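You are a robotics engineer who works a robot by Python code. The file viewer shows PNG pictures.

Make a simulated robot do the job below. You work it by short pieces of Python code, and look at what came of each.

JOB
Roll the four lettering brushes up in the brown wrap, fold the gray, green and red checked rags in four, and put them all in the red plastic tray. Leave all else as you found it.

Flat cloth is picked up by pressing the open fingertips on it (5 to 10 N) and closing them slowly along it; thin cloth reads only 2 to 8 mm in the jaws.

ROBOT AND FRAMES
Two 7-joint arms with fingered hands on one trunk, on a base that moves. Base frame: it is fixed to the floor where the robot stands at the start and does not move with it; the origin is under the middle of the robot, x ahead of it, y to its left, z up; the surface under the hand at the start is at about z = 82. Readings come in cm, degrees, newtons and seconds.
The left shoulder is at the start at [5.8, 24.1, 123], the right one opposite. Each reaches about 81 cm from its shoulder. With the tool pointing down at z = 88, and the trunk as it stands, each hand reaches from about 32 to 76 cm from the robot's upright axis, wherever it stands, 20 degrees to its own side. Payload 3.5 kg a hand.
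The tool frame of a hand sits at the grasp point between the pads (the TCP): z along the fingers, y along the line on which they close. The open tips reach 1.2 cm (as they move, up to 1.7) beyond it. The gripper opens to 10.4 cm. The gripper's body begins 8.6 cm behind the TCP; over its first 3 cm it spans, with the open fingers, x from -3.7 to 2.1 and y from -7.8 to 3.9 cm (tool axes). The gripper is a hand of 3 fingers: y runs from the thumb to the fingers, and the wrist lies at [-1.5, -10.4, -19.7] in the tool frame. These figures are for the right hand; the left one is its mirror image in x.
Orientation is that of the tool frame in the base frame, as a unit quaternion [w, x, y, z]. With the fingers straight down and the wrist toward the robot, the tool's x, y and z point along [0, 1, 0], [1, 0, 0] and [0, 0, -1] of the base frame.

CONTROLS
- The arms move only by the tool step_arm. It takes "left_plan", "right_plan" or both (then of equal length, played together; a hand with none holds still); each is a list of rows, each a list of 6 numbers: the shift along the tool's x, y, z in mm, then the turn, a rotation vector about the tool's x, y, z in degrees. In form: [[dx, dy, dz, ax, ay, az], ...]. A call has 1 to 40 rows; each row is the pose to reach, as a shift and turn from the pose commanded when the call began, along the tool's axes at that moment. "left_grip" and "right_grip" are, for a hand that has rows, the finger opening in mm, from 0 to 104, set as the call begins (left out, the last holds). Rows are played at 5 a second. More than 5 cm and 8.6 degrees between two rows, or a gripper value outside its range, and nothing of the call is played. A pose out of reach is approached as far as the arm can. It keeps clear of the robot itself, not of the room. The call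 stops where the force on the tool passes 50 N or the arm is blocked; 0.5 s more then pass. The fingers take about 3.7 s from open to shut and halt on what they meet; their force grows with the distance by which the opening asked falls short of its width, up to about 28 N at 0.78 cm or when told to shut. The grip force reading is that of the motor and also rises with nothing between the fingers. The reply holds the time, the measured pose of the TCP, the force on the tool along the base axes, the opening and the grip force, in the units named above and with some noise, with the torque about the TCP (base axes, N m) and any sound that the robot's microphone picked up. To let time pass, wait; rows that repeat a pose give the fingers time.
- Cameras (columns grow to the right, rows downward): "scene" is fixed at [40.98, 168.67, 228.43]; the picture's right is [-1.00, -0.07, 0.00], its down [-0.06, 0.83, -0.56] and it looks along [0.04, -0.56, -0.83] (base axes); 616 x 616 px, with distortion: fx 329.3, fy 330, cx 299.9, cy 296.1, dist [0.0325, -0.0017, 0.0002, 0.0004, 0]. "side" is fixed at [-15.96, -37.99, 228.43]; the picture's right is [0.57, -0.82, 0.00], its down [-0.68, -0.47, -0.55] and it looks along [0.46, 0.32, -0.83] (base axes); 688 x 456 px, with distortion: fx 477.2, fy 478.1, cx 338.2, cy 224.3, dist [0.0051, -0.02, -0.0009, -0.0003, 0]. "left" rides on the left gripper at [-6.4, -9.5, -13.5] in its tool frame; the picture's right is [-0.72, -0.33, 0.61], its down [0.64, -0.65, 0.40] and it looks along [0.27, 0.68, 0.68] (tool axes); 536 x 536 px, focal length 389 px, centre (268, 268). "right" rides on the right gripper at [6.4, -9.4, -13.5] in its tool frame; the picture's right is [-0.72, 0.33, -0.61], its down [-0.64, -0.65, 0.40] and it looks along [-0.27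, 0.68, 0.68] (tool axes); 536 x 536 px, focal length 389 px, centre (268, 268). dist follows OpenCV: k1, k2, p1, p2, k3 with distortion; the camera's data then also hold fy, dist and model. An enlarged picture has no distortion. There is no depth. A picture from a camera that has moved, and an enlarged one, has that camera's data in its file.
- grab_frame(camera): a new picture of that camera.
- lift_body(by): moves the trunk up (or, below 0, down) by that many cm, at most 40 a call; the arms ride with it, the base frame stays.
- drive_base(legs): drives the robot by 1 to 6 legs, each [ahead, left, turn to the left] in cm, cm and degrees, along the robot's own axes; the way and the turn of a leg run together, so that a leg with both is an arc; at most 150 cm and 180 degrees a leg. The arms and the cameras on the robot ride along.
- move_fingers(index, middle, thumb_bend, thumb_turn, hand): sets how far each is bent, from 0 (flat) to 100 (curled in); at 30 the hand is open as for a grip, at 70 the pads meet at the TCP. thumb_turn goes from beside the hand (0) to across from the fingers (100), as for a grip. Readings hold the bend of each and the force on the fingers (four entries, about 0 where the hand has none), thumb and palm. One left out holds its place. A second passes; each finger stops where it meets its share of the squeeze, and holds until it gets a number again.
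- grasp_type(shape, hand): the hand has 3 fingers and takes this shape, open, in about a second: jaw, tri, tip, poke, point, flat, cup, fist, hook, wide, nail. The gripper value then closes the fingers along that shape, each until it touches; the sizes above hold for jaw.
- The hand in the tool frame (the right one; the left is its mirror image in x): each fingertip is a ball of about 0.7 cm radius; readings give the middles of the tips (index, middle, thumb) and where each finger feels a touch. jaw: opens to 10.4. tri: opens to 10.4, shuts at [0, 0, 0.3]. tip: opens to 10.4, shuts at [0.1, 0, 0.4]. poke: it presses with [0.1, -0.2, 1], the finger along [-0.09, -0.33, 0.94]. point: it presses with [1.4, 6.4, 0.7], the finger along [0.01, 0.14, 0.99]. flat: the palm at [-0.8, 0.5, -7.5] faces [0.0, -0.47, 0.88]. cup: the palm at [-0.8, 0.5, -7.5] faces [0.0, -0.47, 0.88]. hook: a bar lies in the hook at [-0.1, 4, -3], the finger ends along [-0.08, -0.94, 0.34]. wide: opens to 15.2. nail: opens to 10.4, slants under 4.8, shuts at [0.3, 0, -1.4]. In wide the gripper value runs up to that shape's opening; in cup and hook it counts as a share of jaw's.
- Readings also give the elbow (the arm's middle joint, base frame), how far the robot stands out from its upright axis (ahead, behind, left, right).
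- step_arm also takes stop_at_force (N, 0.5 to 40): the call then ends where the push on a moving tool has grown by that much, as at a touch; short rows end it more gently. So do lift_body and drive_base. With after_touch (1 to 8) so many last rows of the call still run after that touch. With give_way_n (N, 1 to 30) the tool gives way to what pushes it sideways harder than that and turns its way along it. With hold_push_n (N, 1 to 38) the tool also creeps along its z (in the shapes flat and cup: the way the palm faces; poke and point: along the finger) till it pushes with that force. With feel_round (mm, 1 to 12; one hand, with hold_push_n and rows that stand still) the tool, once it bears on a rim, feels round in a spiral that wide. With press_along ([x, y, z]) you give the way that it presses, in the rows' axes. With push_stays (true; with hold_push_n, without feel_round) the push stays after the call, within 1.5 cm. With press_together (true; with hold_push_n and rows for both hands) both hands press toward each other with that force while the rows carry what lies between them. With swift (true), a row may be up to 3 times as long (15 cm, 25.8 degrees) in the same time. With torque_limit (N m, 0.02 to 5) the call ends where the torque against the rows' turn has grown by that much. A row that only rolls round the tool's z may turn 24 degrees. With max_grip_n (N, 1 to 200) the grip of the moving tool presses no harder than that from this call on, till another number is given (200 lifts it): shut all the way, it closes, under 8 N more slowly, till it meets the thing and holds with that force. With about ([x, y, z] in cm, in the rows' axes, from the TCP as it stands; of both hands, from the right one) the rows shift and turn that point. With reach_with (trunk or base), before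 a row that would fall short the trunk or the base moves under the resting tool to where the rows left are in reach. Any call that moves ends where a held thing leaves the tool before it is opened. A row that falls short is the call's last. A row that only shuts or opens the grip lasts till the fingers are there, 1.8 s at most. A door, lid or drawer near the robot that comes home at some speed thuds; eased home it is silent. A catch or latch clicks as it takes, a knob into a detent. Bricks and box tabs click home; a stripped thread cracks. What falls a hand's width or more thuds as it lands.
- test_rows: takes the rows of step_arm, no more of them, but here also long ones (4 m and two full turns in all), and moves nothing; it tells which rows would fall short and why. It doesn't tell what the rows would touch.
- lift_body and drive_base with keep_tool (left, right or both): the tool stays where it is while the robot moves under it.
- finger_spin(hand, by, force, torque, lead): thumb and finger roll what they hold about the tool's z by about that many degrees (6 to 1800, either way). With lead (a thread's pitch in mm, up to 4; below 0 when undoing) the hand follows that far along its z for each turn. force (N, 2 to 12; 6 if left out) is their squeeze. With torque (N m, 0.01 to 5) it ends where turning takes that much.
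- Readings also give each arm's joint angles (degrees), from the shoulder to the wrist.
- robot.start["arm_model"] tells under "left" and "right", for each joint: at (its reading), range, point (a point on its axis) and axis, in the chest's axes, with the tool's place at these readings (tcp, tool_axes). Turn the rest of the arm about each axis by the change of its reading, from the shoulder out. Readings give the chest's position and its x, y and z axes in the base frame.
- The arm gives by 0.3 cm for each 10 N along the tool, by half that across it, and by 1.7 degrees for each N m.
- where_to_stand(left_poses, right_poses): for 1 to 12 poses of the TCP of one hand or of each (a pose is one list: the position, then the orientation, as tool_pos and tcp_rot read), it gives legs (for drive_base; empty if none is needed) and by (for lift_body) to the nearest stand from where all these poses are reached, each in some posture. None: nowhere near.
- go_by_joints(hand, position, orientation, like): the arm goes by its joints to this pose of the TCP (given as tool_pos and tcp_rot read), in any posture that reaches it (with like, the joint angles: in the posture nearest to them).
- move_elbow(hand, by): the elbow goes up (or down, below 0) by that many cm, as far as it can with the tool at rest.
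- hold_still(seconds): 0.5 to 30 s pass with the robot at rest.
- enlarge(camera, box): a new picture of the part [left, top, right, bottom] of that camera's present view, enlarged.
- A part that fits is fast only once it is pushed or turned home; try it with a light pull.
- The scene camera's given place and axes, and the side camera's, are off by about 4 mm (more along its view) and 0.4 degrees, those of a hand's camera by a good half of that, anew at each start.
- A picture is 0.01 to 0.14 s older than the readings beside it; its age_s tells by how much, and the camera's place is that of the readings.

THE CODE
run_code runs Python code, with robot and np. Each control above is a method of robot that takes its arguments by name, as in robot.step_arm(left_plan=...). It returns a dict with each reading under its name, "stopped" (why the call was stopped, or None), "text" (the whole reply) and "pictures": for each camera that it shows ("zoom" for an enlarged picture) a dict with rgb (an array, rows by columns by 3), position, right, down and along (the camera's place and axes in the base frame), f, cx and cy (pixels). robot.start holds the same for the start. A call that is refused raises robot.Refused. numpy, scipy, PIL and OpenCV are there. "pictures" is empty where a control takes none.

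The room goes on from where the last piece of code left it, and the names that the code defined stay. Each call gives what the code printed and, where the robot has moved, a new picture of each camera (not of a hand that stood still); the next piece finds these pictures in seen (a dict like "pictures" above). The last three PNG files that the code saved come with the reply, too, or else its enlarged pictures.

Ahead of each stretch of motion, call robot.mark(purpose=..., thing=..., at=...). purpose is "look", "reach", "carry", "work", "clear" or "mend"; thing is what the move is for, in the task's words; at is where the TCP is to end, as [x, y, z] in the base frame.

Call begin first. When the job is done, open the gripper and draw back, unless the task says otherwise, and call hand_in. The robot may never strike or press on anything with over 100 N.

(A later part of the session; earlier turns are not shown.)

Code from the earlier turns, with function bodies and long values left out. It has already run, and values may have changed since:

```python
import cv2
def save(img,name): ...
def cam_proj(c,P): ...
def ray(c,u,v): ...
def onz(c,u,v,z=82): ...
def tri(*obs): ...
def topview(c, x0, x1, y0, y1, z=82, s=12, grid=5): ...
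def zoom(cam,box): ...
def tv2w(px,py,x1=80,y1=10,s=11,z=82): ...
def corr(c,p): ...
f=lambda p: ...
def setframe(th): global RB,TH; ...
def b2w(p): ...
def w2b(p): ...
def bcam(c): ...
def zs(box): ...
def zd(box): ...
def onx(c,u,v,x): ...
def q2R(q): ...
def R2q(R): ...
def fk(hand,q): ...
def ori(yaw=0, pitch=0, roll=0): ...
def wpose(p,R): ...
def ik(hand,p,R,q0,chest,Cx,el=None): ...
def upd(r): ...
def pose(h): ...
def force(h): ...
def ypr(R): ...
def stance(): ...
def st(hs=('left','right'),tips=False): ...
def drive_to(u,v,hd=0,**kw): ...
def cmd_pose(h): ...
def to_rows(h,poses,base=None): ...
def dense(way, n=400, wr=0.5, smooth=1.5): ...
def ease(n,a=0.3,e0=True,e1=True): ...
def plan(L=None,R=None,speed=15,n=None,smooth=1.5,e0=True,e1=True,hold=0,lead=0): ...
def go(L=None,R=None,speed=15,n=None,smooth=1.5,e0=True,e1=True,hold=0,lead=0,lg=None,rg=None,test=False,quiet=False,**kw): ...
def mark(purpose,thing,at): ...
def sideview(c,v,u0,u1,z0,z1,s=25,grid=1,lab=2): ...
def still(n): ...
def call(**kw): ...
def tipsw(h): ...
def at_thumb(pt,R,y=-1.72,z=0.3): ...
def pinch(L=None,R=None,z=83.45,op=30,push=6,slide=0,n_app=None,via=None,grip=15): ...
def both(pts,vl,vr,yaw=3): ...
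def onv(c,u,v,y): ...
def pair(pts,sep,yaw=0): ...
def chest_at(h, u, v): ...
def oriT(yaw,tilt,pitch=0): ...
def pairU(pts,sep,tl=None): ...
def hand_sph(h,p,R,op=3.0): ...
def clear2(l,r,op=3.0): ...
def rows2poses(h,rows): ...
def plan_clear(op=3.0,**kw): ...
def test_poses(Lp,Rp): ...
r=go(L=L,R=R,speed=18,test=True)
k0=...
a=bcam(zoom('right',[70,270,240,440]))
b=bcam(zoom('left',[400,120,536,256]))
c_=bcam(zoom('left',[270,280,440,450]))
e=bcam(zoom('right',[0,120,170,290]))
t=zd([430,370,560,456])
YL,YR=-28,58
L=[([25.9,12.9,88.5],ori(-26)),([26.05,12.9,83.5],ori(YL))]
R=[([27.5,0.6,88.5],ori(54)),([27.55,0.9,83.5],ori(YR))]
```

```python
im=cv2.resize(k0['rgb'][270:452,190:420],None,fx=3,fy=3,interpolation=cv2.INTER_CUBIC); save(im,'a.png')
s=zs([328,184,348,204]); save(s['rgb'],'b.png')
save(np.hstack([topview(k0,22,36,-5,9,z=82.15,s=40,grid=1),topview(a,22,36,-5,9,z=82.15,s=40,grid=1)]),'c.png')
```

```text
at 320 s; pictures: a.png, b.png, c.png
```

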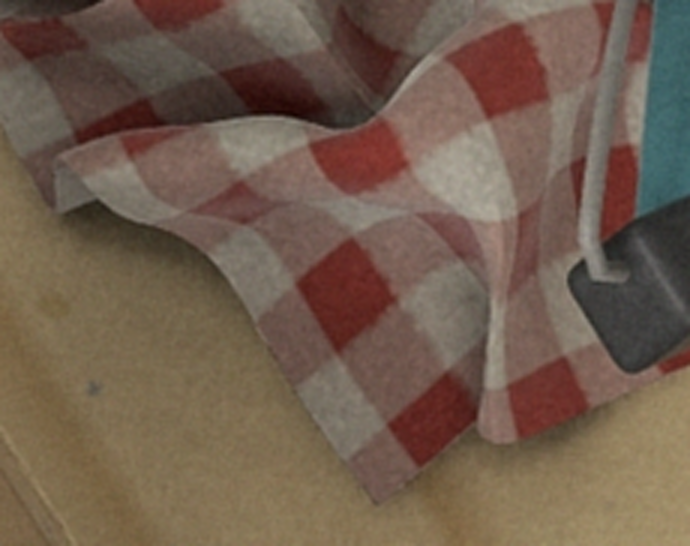

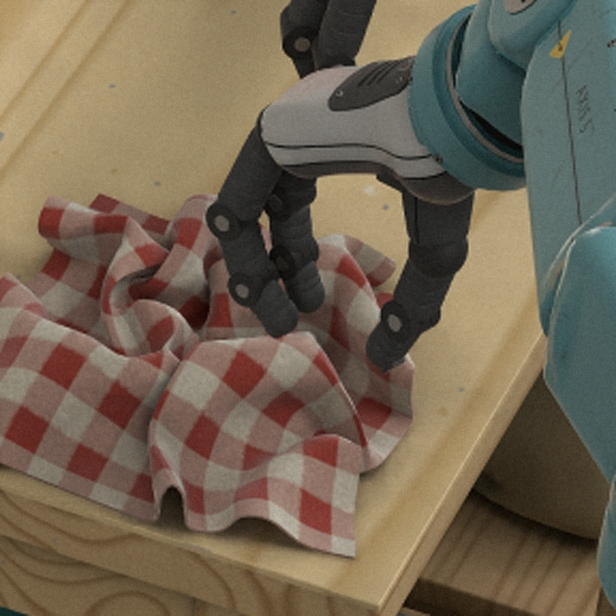

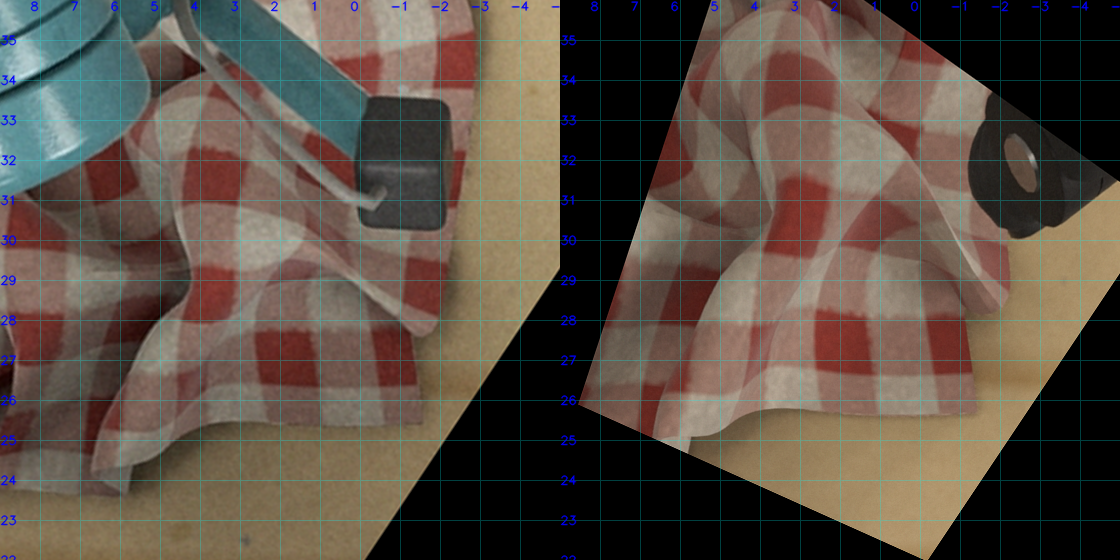

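```python
YL,YR=-28,84
L=[([25.7,12.9,89],ori(-24)),([26.0,12.9,85.6],ori(YL)),([26.0,12.9,84.8],ori(YL))]
R=[([25.8,0.6,88.5],ori(70)),([25.0,1.0,85.0],ori(YR)),([26.7,1.05,84.3],ori(YR))]
print(plan_clear(op=2.6,L=L,R=R,speed=15,smooth=0.6))
r=go(L=L,R=R,speed=15,smooth=0.6,test=True)
if 'every row is in reach' in r['text']:
    pl=go(L=L,R=R,n=16,smooth=0.6,lg=25,rg=24)
    cl=bcam(zoom('left',[200,236,500,536])); cr=bcam(zoom('right',[36,236,336,536]))
    save(np.hstack([cl['rgb'],cr['rgb']]),'b.png')
    save(np.hstack([topview(cl,20,34,4,18,z=82.15,s=40,grid=1),topview(cr,20,34,-6,8,z=82.15,s=40,grid=1)]),'c.png')
    print(tipsw('left'),tipsw('right'))
```

```text
[3.7 4.3 5.2 5.4 4.9 4.4 4.  3.7 3.5 3.4 3.4 3.4 2.9 2.7]
14 rows: every row is in reach
left fingertips at the last pose, as now bent (base frame): [[29.8, 0.4, 84.4], [31.1, 1.5, 84.4], [27.4, 4.1, 84.5]]
right fingertips at the last pose, as now bent (base frame): [[25.7, -6.7, 83.9], [27.2, -7.5, 83.9], [24.2, -10.8, 84.0]]
t 324.6 stopped None
  left [26.02 12.79 84.84] ypr [-27.8  -0.1  -0.1] F [ 0.09 -0.5   0.3 ] w 2.56 g 0.2 ff [0.0, 0.0, 0.0, 0.1, 0.0, 0.1] q [109.8, 67.8, -113.8, 128.9, 54.5, -46.7, 47.6] el [  2.  41. 112.]
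  right [26.62  1.07 84.3 ] ypr [84.2  0.2  0.1] F [ 0.02 -0.32 -0.1 ] w 2.5 g 0.0 ff [0.1, 0.0, 0.1, 0.0, 0.1, 0.0] q [87.6, 9.4, -85.3, 86.4, 81.6, -54.6, -9.9] el [ 18. -36. 104.]
[[27.59 11.3  84.45]
 [28.16 12.81 84.48]
 [24.18 13.77 84.48]] [[26.19  3.02 83.97]
 [27.93  2.89 83.92]
 [26.49 -0.97 84.  ]]
at 325 s; pictures: scene, right, left, side, b.png, c.png
```

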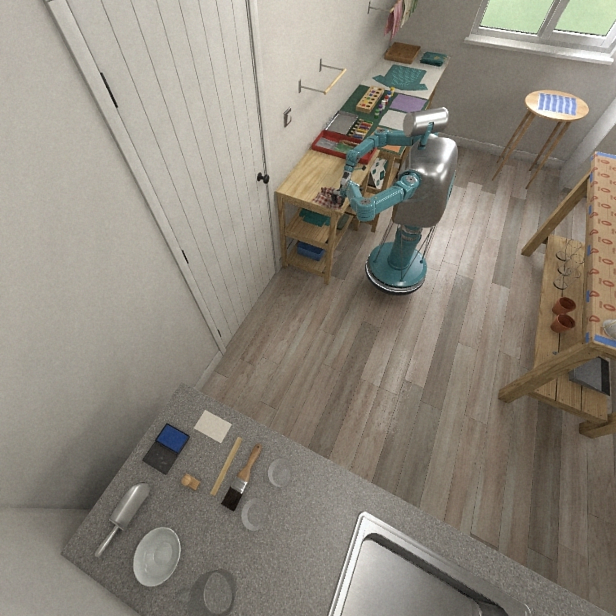

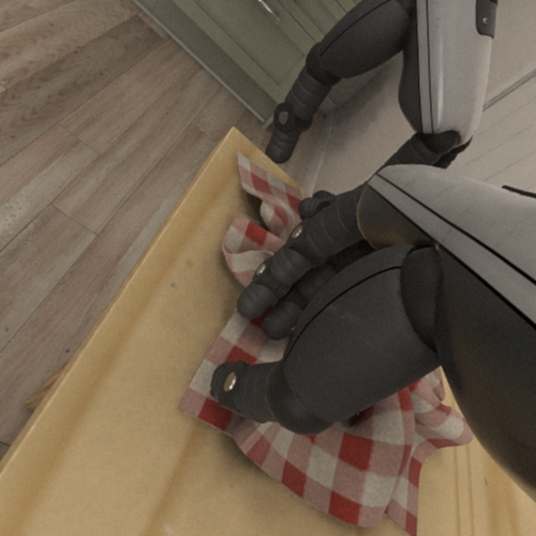

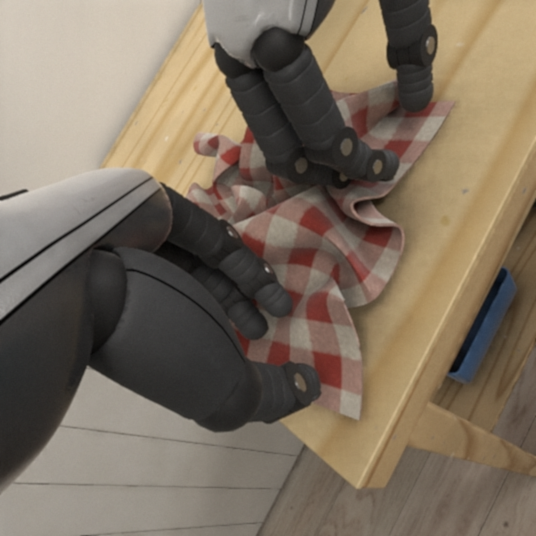

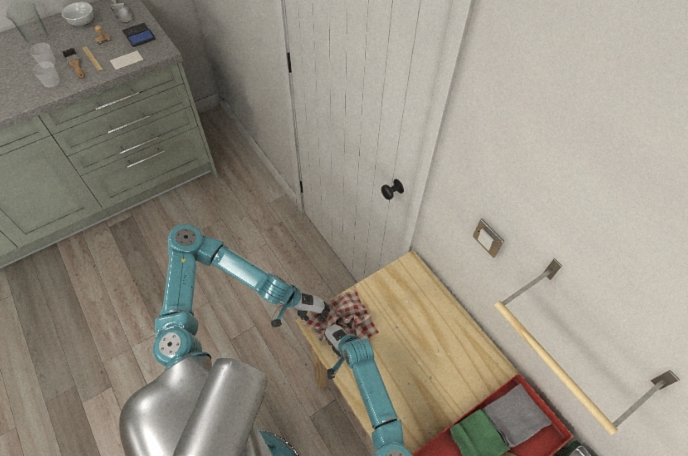

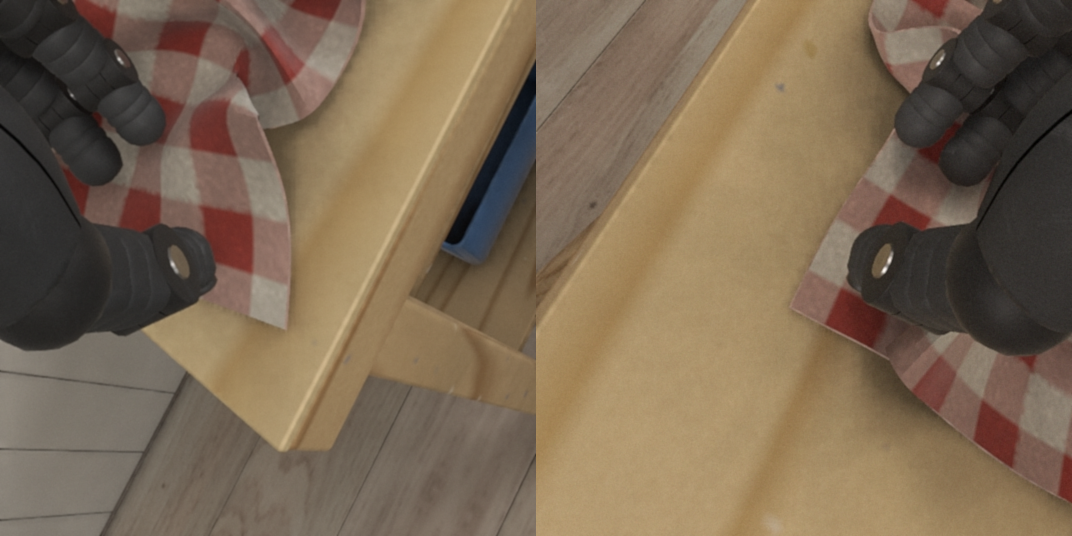

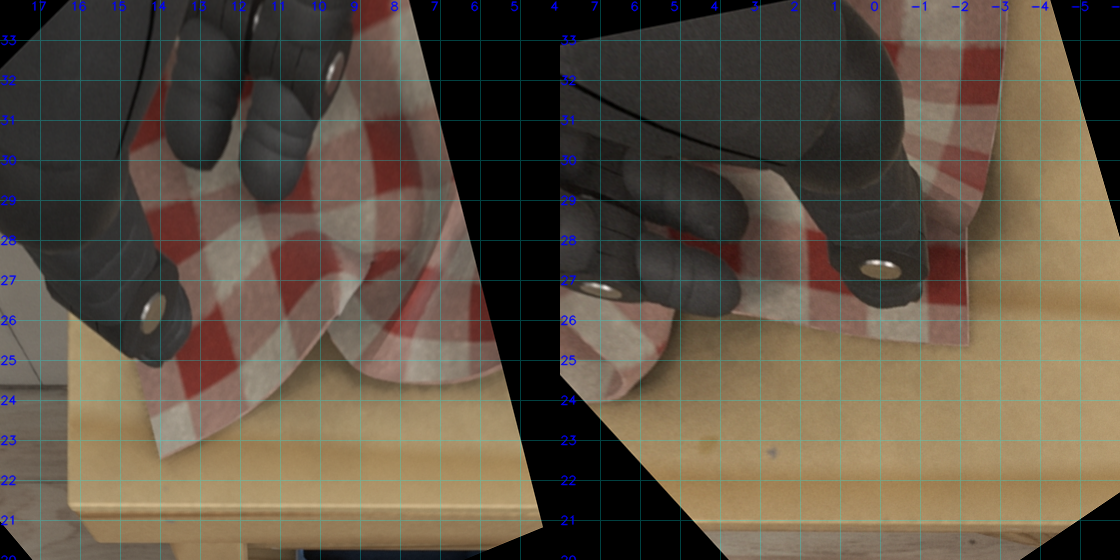

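```python
go(L=[([25.55,12.5,83.5],ori(YL))],R=[([26.8,0.7,83.5],ori(YR))],n=4,quiet=True)
pinch(L=1,R=1,push=6.5)
cl=bcam(zoom('left',[200,236,500,536])); cr=bcam(zoom('right',[36,236,336,536]))
save(np.hstack([cl['rgb'],cr['rgb']]),'b.png')
```

```text
pressed [('left', array([25.51, 12.51, 83.26]), array([-0.5 ,  0.45,  6.8 ])), ('right', array([26.88,  0.77, 83.28]), array([ 0.16, -1.23,  8.3 ]))]
t 330.8 stopped None
  left [25.46 12.44 83.27] ypr [-28.4   0.1  -0. ] F [-1.75 -0.47  8.1 ] w 0.0 g 14.9 ff [0.0, 0.0, 0.0, 0.1, 0.0, 0.1] q [108.0, 67.1, -115.9, 128.9, 49.8, -44.7, 50.4] el [  3.  41. 112.]
    tips [[-0.58, 0.07, 0.36], [1.13, -0.13, 0.42], [0.16, -0.31, 0.41]] bend [70.0, 72.0, 70.0, 100.0]
  right [26.81  0.75 83.2 ] ypr [83.7  0.1 -0.3] F [-0.71 -0.39  6.9 ] w 0.0 g 15.1 ff [0.0, 0.0, 0.0, 0.0, 0.1, 0.0] q [86.3, 9.7, -85.8, 85.8, 80.4, -53.6, -10.3] el [ 17. -36. 103.]
    tips [[0.6, 0.23, 0.4], [-1.17, 0.17, 0.29], [-0.22, -0.22, 0.11]] bend [71.0, 71.0, 70.0, 100.0]
at 331 s; pictures: scene, right, left, side, b.png
```

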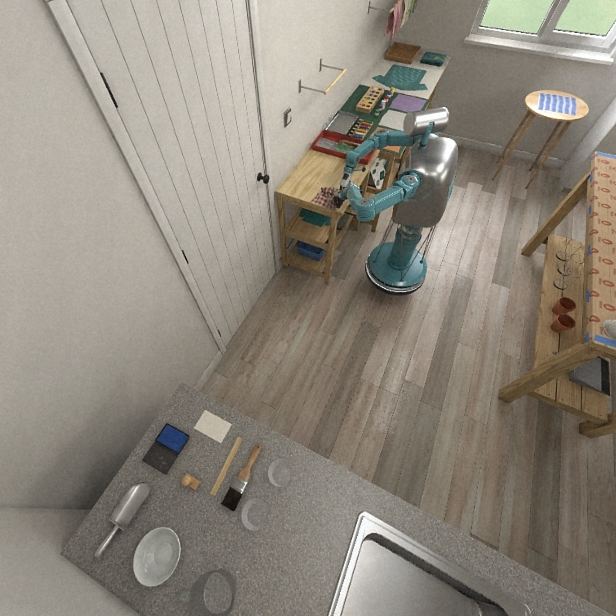

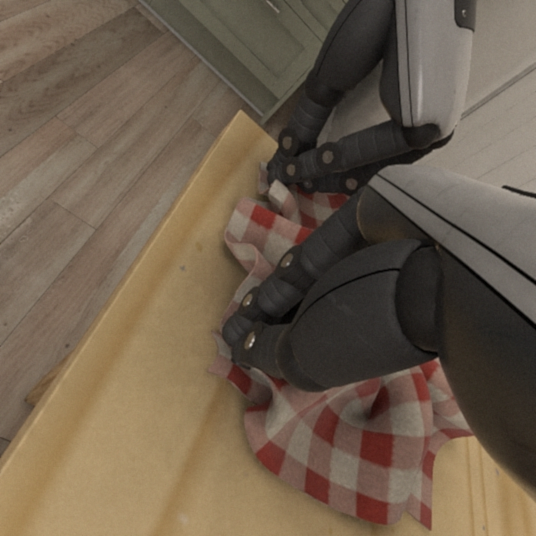

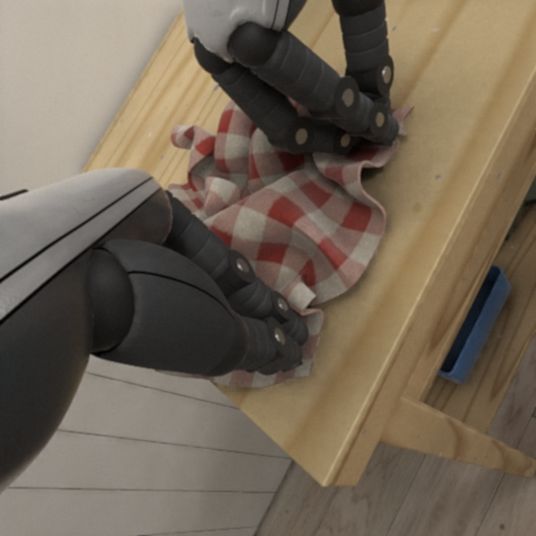

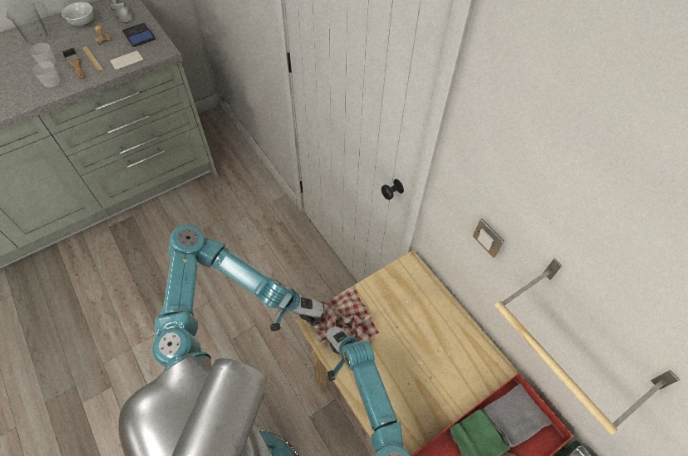

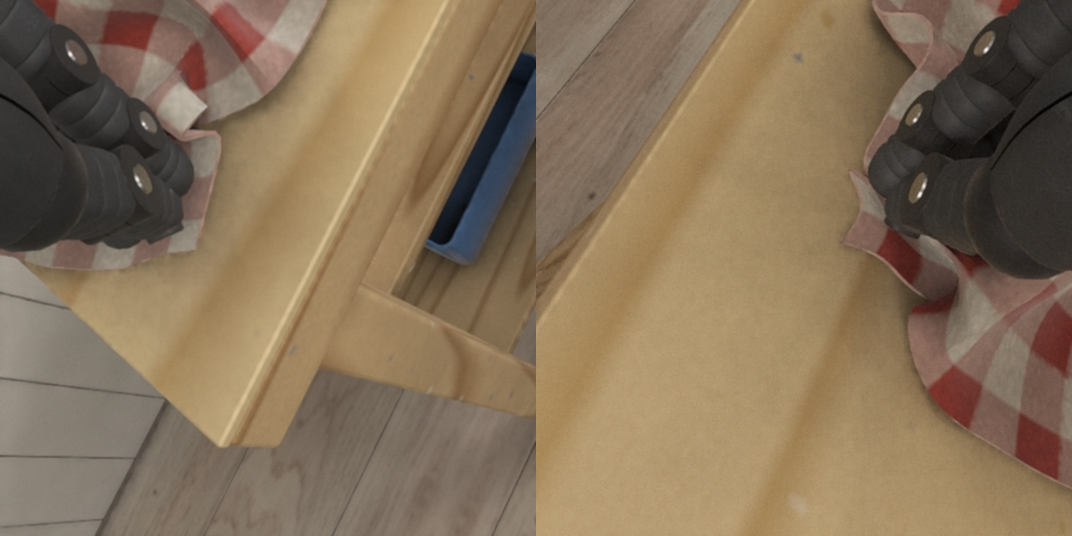

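```python
mark('work','red checked rag',[29,0,114])
go(L=[([25.7,12.3,88],ori(-31))],R=[([26.8,0.3,88],ori(YR))],speed=7)
cl=bcam(zoom('left',[200,236,500,536])); cr=bcam(zoom('right',[36,236,336,536]))
save(np.hstack([cl['rgb'],cr['rgb']]),'b.png')
s=zs([322,180,352,210]); save(s['rgb'],'a.png')
```

```text
t 332.4 stopped None
  left [25.72 12.39 87.67] ypr [-30.9  -0.   -0.1] F [ 0.31 -0.52 -0.1 ] w 0.0 g 2.8 ff [0.0, 0.0, 0.0, 0.0, 0.1, 0.1] q [114.3, 68.7, -113.0, 130.0, 62.0, -47.7, 41.4] el [  2.  41. 113.]
  right [26.87  0.29 87.66] ypr [84.  -0.3  0.3] F [-0.02 -0.22  0.1 ] w 0.0 g 2.8 ff [0.0, 0.0, 0.1, 0.0, 0.0, 0.1] q [90.2, 10.4, -82.4, 87.8, 84.0, -58.5, -9.3] el [ 18. -36. 106.]
at 333 s; pictures: scene, right, left, side, b.png, a.png
```

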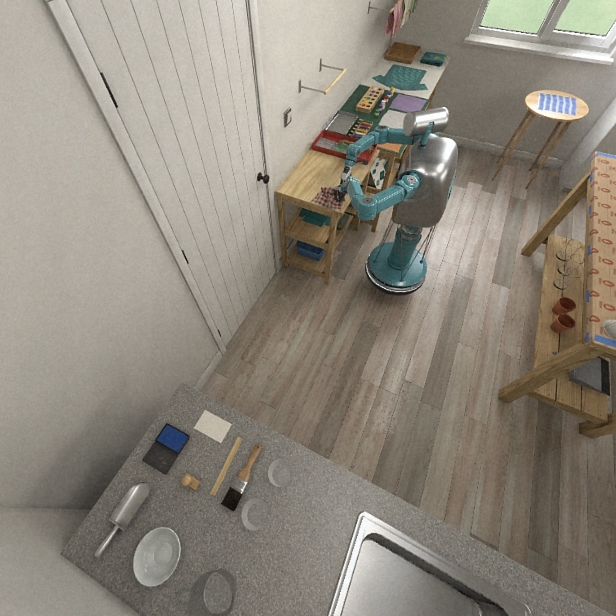

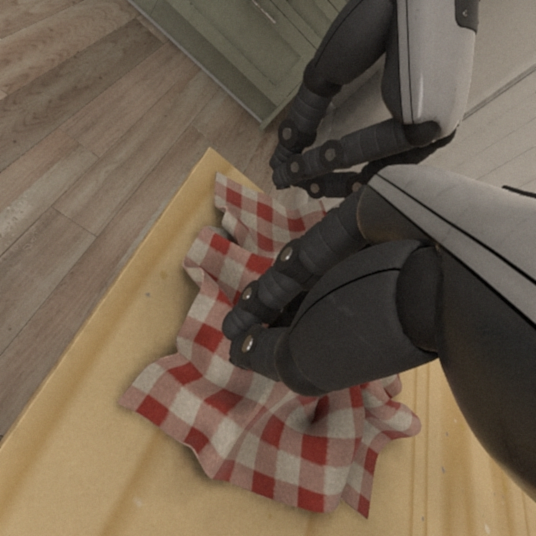

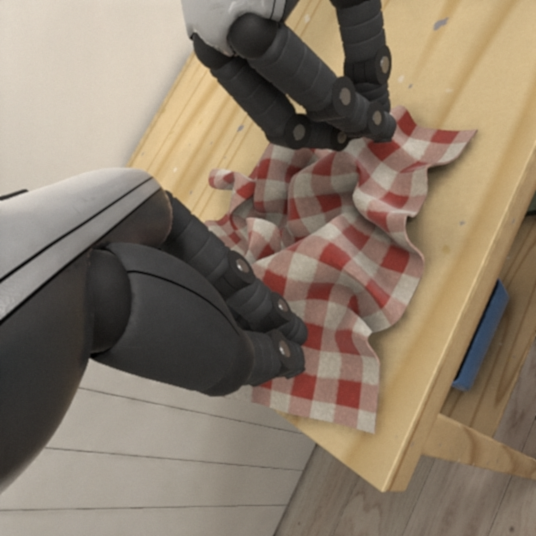

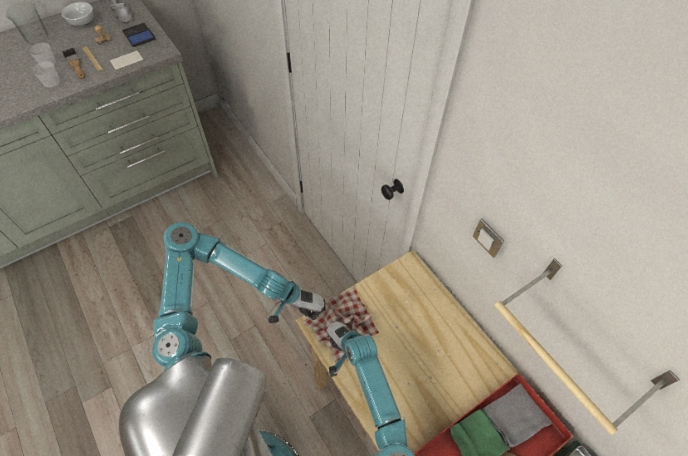

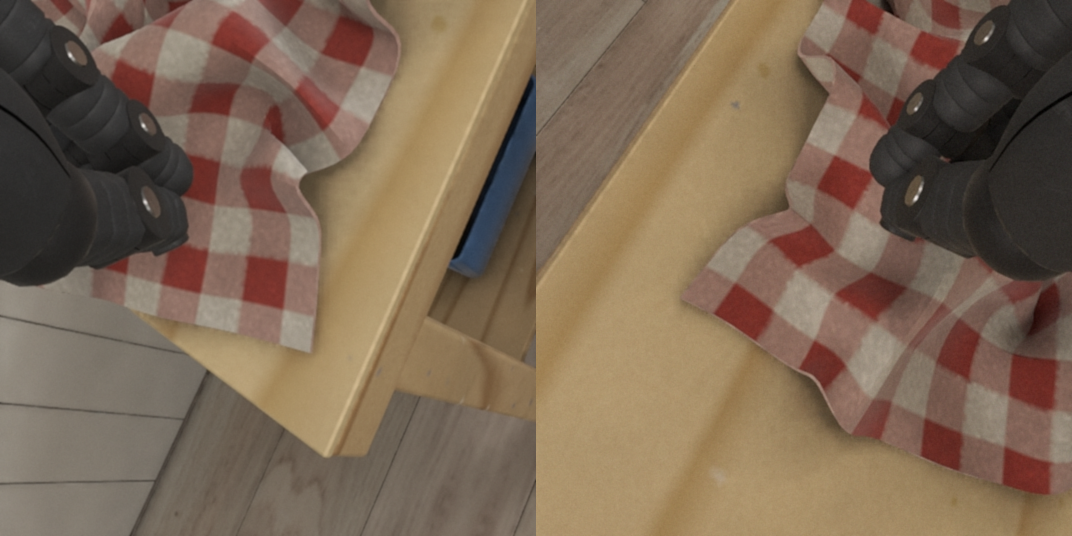

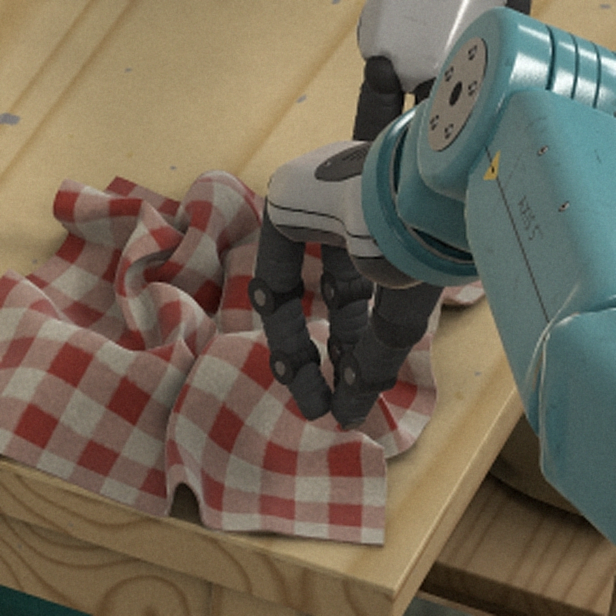

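```python
cl=bcam(zoom('left',[170,170,500,500])); cr=bcam(zoom('right',[70,200,406,536]))
save(np.hstack([topview(cl,20,34,4,18,z=82.15,s=40,grid=1),topview(cr,20,34,-6,8,z=82.15,s=40,grid=1)]),'c.png')
a=bcam(zoom('left',[340,70,500,230])); k=zd([300,290,380,360])
save(a['rgb'],'a.png'); save(k['rgb'],'b.png')
print(onz(s,384,544,82.15))
```

```text
[22.38 14.56 82.15]
at 335 s; pictures: c.png, a.png, b.png
```

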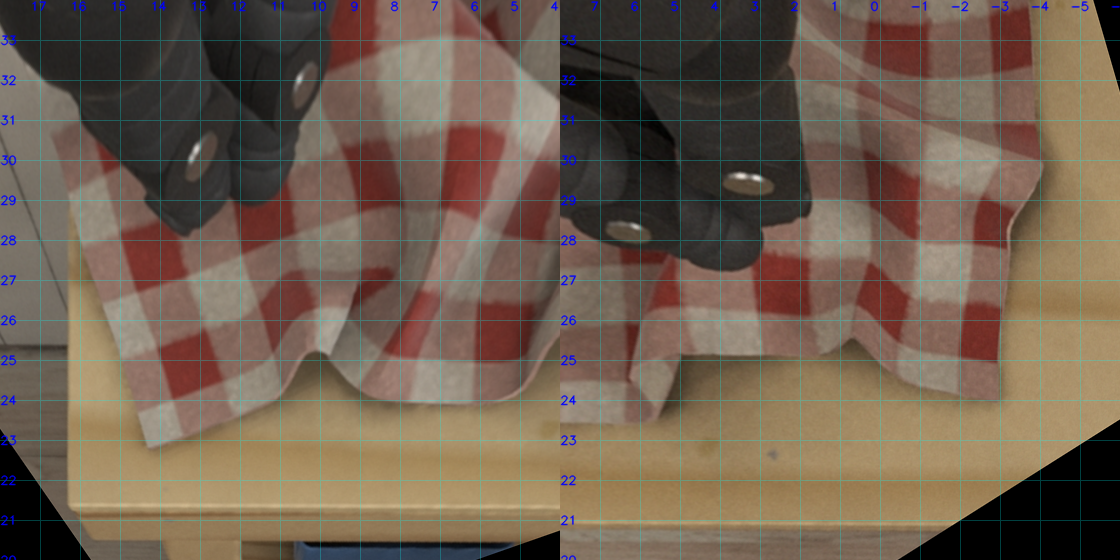

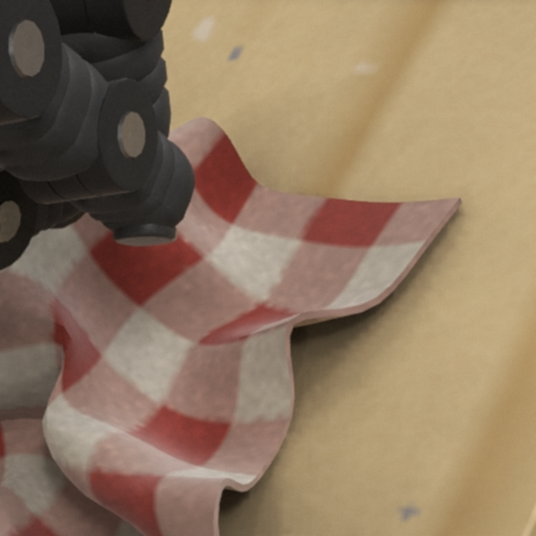

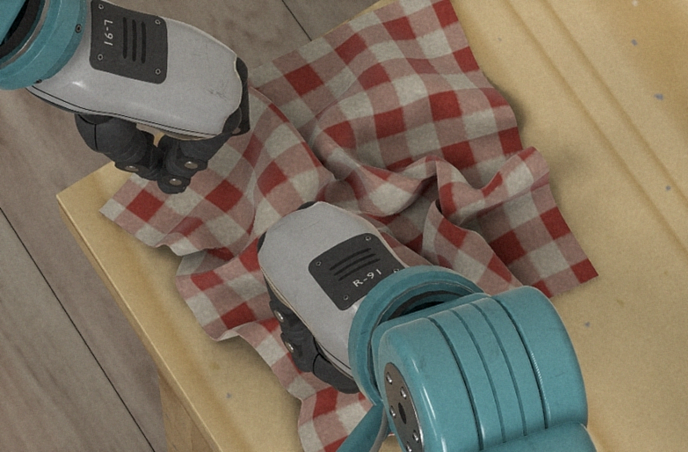

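```python
mark('mend','red checked rag',[26.4,6.3,83.5])
YL,YR=-22,48
L=[([26.1,13.0,86.6],ori(-24)),([26.15,13.0,83.55],ori(YL))]
R=[([26.6,-0.2,86.6],ori(52)),([26.7,-0.25,83.55],ori(YR))]
print(plan_clear(op=3.6,L=L,R=R,n=11,smooth=0.8))
go(L=L,R=R,n=11,smooth=0.8,lg=36,rg=36)
cl=bcam(zoom('left',[200,236,500,536])); cr=bcam(zoom('right',[36,236,336,536]))
save(np.hstack([cl['rgb'],cr['rgb']]),'b.png')
save(np.hstack([topview(cl,20,34,4,18,z=82.15,s=40,grid=1),topview(cr,20,34,-6,8,z=82.15,s=40,grid=1)]),'c.png')
print(tipsw('left'),tipsw('right'))
```

```text
[2.4 2.6 2.9 3.3 3.7 4.1 4.4 4.8 4.9 5.  5. ]
t 337.8 stopped None
  left [26.18 12.98 83.51] ypr [-21.8  -0.    0. ] F [ 0.05 -0.41  0.5 ] w 3.62 g 0.0 ff [0.0, 0.0, 0.0, 0.0, 0.1, 0.1] q [108.1, 66.4, -115.3, 129.3, 46.7, -48.9, 58.5] el [  3.  41. 112.]
  right [26.68 -0.26 83.61] ypr [48.2 -0.1 -0.1] F [ 0.07 -0.19  0.7 ] w 3.62 g 0.1 ff [0.0, 0.0, 0.0, 0.0, 0.0, 0.0] q [86.6, 11.1, -88.5, 100.1, 49.1, -64.0, 46.3] el [ 17. -37. 103.]
[[28.32 11.53 83.17]
 [28.92 13.05 83.02]
 [23.74 13.93 83.23]] [[27.87  2.02 83.11]
 [29.18  0.85 83.23]
 [25.04 -2.14 83.29]]
at 338 s; pictures: scene, right, left, side, b.png, c.png
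```

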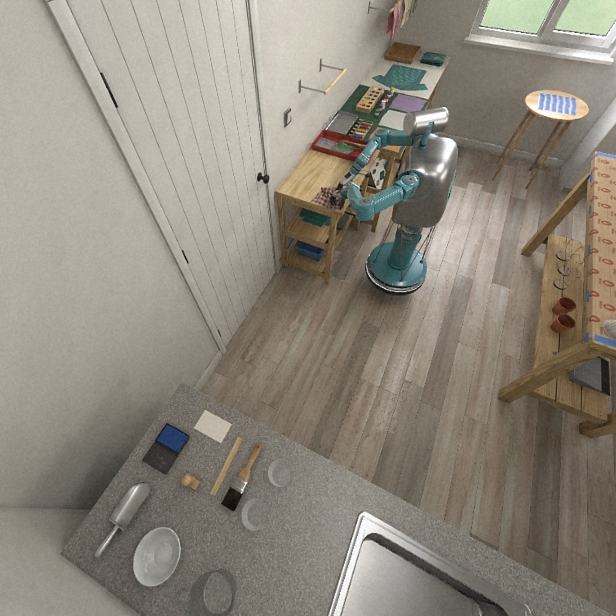

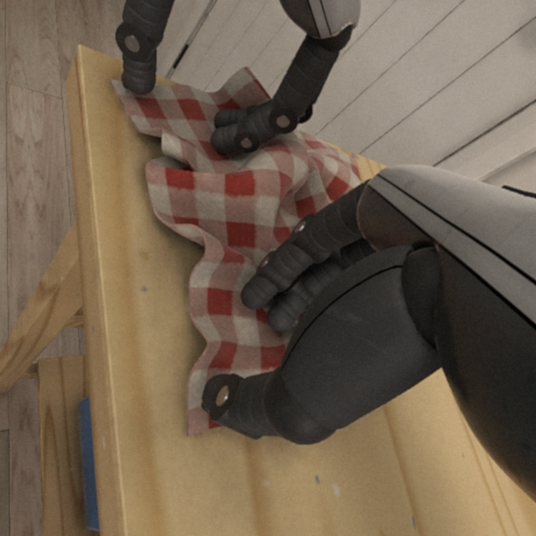

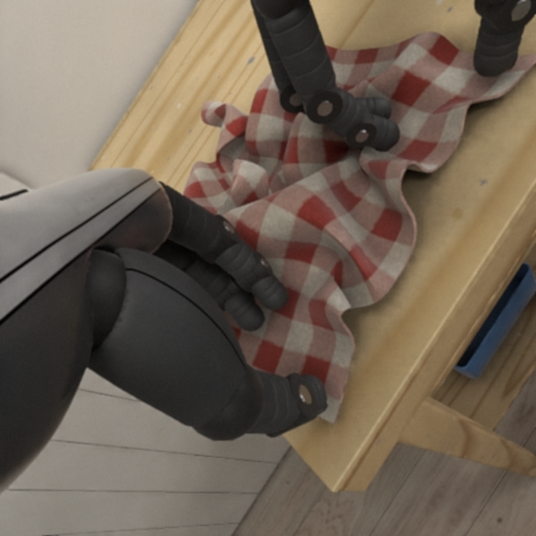

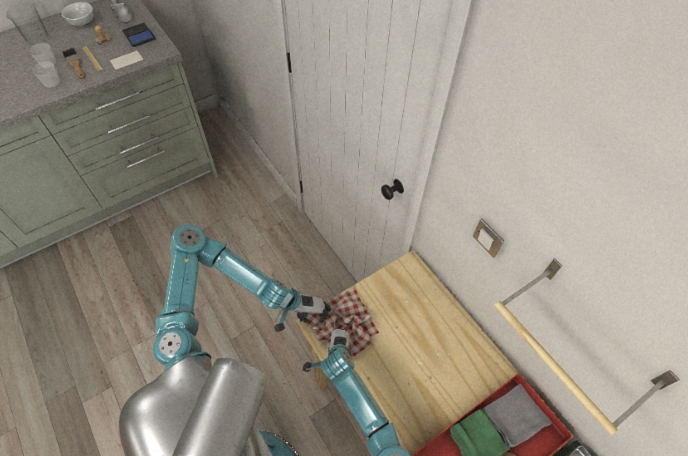

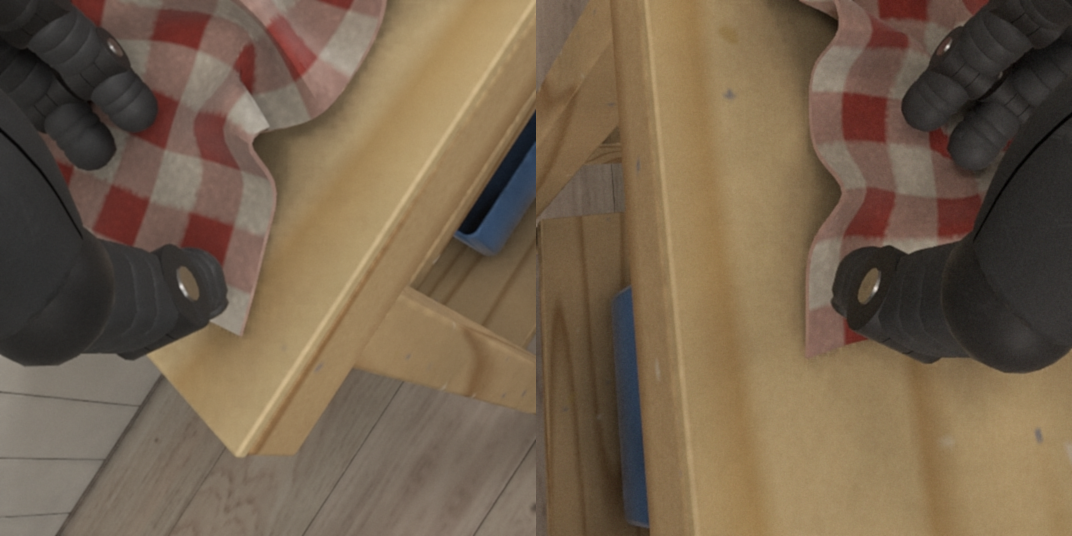

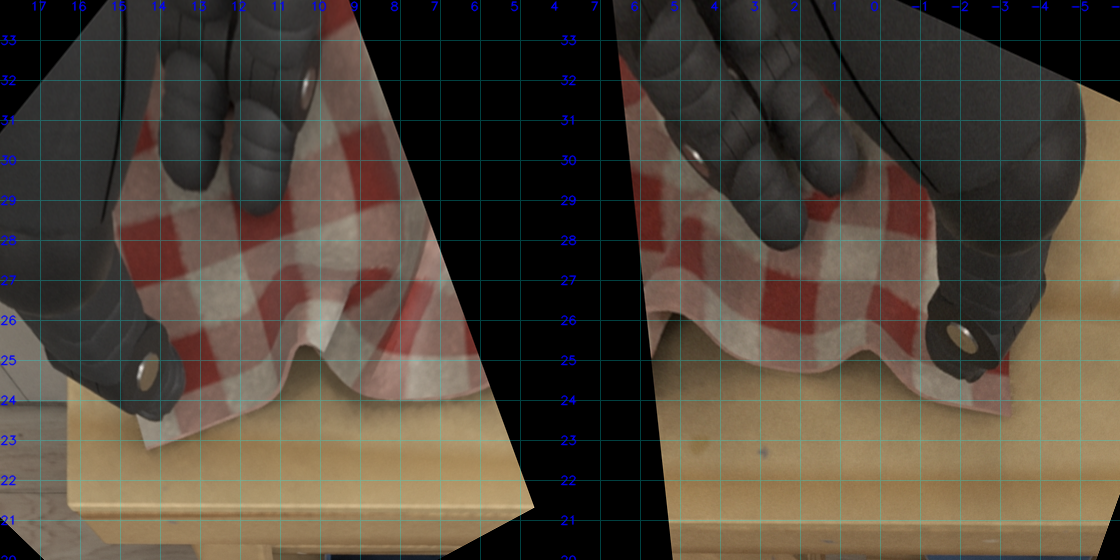

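```python
pinch(L=1,R=1,push=6)
cl=bcam(zoom('left',[200,236,500,536])); cr=bcam(zoom('right',[36,236,336,536]))
save(np.hstack([cl['rgb'],cr['rgb']]),'a.png')
mark('work','red checked rag',[29,0,114])
go(L=[([26.3,12.8,88],ori(-26))],R=[([26.8,-0.6,88],ori(YR))],speed=7)
cl=bcam(zoom('left',[200,236,500,536])); cr=bcam(zoom('right',[36,236,336,536]))
save(np.hstack([cl['rgb'],cr['rgb']]),'b.png')
s=zs([322,180,352,210]); save(s['rgb'],'c.png')
```

```text
pressed [('left', array([26.18, 12.97, 83.25]), array([-0.84, -0.33,  5.8 ])), ('right', array([26.71, -0.25, 83.16]), array([0.69, 0.16, 3.9 ]))]
t 343.0 stopped None
  left [26.18 12.96 83.28] ypr [-22.    0.3   0. ] F [ 0.31 -1.06  6.3 ] w 0.0 g 15.0 ff [0.0, 0.0, 0.0, 0.0, 0.4, 0.2] q [107.4, 66.3, -115.2, 129.1, 46.0, -48.6, 58.7] el [  3.  41. 112.]
    tips [[-0.43, 0.27, 0.38], [0.97, 0.18, 0.39], [0.07, -0.89, 0.42]] bend [69.0, 71.0, 70.0, 100.0]
  right [26.73 -0.24 83.11] ypr [48.2  0.2 -0.1] F [ 1.84 -0.03  5.9 ] w 0.86 g 15.8 ff [0.1, 0.0, 0.1, 0.1, 0.0, 0.0] q [85.9, 11.0, -88.7, 99.8, 48.1, -63.5, 46.3] el [ 17. -37. 103.]
    tips [[0.6, 0.91, 0.34], [-1.02, 0.9, 0.29], [0.2, -0.5, 0.17]] bend [70.0, 70.0, 67.0, 100.0]
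t 344.4 stopped None
  left [26.27 12.79 87.74] ypr [-25.9  -0.    0.3] F [ 0.31 -0.52 -0.1 ] w 0.0 g 15.3 ff [0.0, 0.0, 0.0, 0.0, 0.0, 0.0] q [113.9, 68.0, -112.4, 130.1, 58.8, -50.5, 48.0] el [  2.  41. 113.]
  right [26.75 -0.66 87.75] ypr [48.2 -0.1 -0.1] F [ 0.44 -0.58 -0.4 ] w 0.86 g 14.9 ff [0.1, 0.0, 0.0, 0.1, 0.0, 0.0] q [90.2, 11.7, -84.7, 102.3, 53.8, -68.0, 45.2] el [ 18. -37. 105.]
at 345 s; pictures: scene, right, left, side, a.png, b.png, c.png
```

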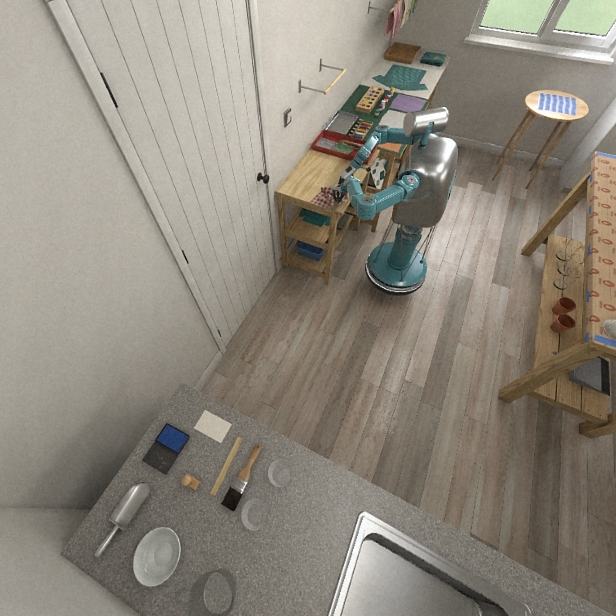

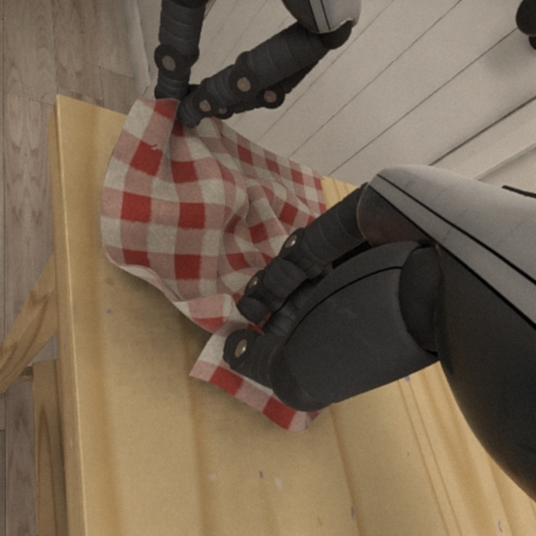

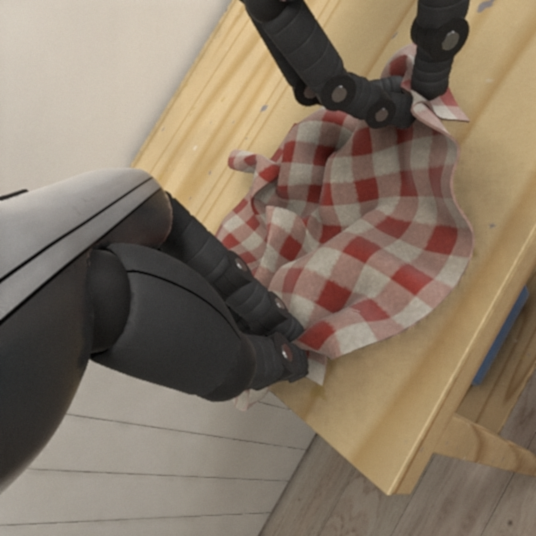

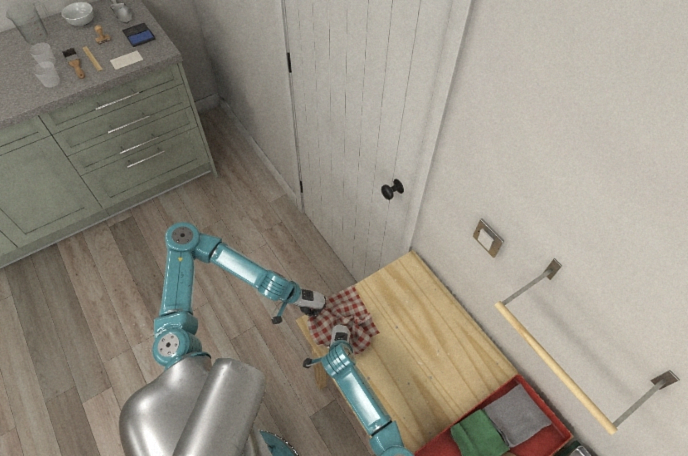

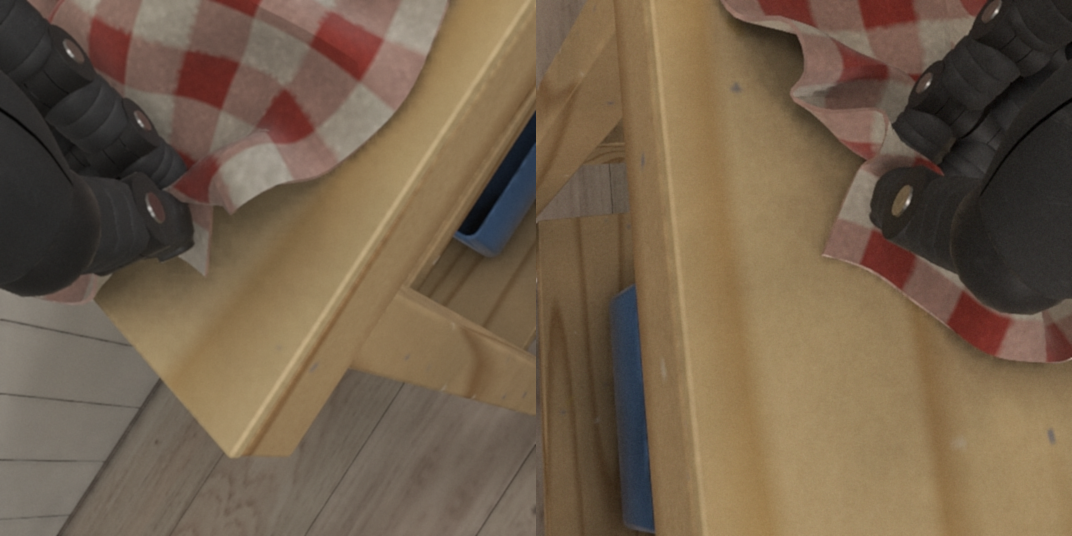

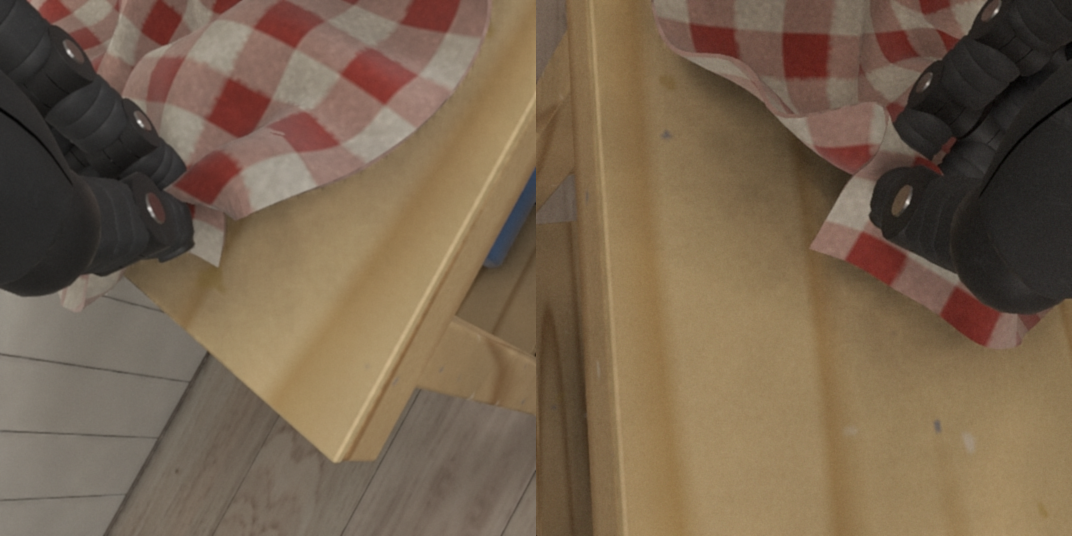

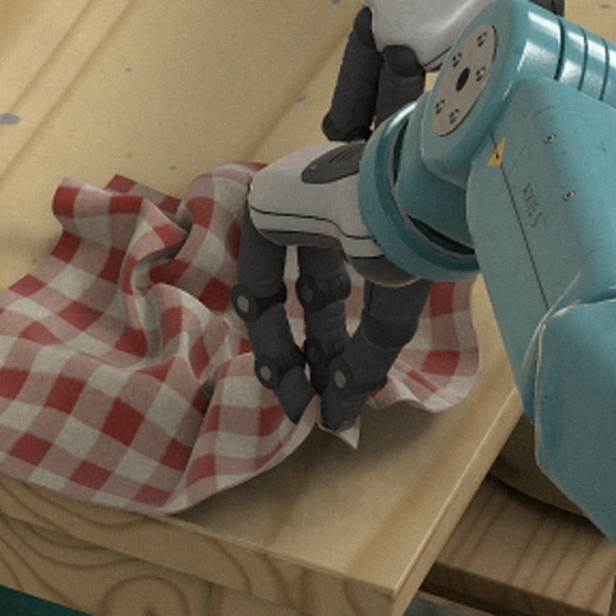

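```python
YL,YR=-34,48
L=[([28.5,9.5,101],ori(-32)),([27.5,8.8,114],ori(YL))]
R=[([28.5,-7.5,101],ori(YR)),([27.5,-10.2,114],ori(YR))]
r=go(L=L,R=R,speed=12,test=True)
if 'every row is in reach' in r['text']:
    go(L=L,R=R,speed=12)
    s=zs([305,135,375,210]); save(s['rgb'],'a.png')
    d=zd([280,250,430,400]); save(d['rgb'],'b.png')
```

```text
16 rows: every row is in reach
left fingertips at the last pose, as now bent (base frame): [[28.8, -2.4, 113.6], [29.9, -1.5, 113.6], [28.5, -1.1, 113.6]]
right fingertips at the last pose, as now bent (base frame): [[22.5, -18.6, 113.6], [23.2, -20.1, 113.6], [21.4, -19.7, 113.8]]
t 348.5 stopped None
  left [ 27.58   8.62 114.02] ypr [-33.9  -0.2  -0.3] F [-0.05 -6.68 -0.6 ] w 0.0 g 14.9 ff [0.0, 0.0, 0.0, 0.0, 0.0, 0.0] q [139.9, 53.5, -93.4, 108.5, 105.6, -74.4, 25.2] el [  4.  37. 124.]
  right [ 27.55 -10.03 114.05] ypr [47.9  0.   0.2] F [ 0.43  6.83 -0.3 ] w 0.61 g 15.0 ff [0.0, 0.0, 0.0, 0.1, 0.0, 0.0] q [115.5, 21.2, -63.4, 96.8, 88.2, -87.3, 30.7] el [ 16. -42. 120.]
at 349 s; pictures: scene, right, left, side, a.png, b.png
```

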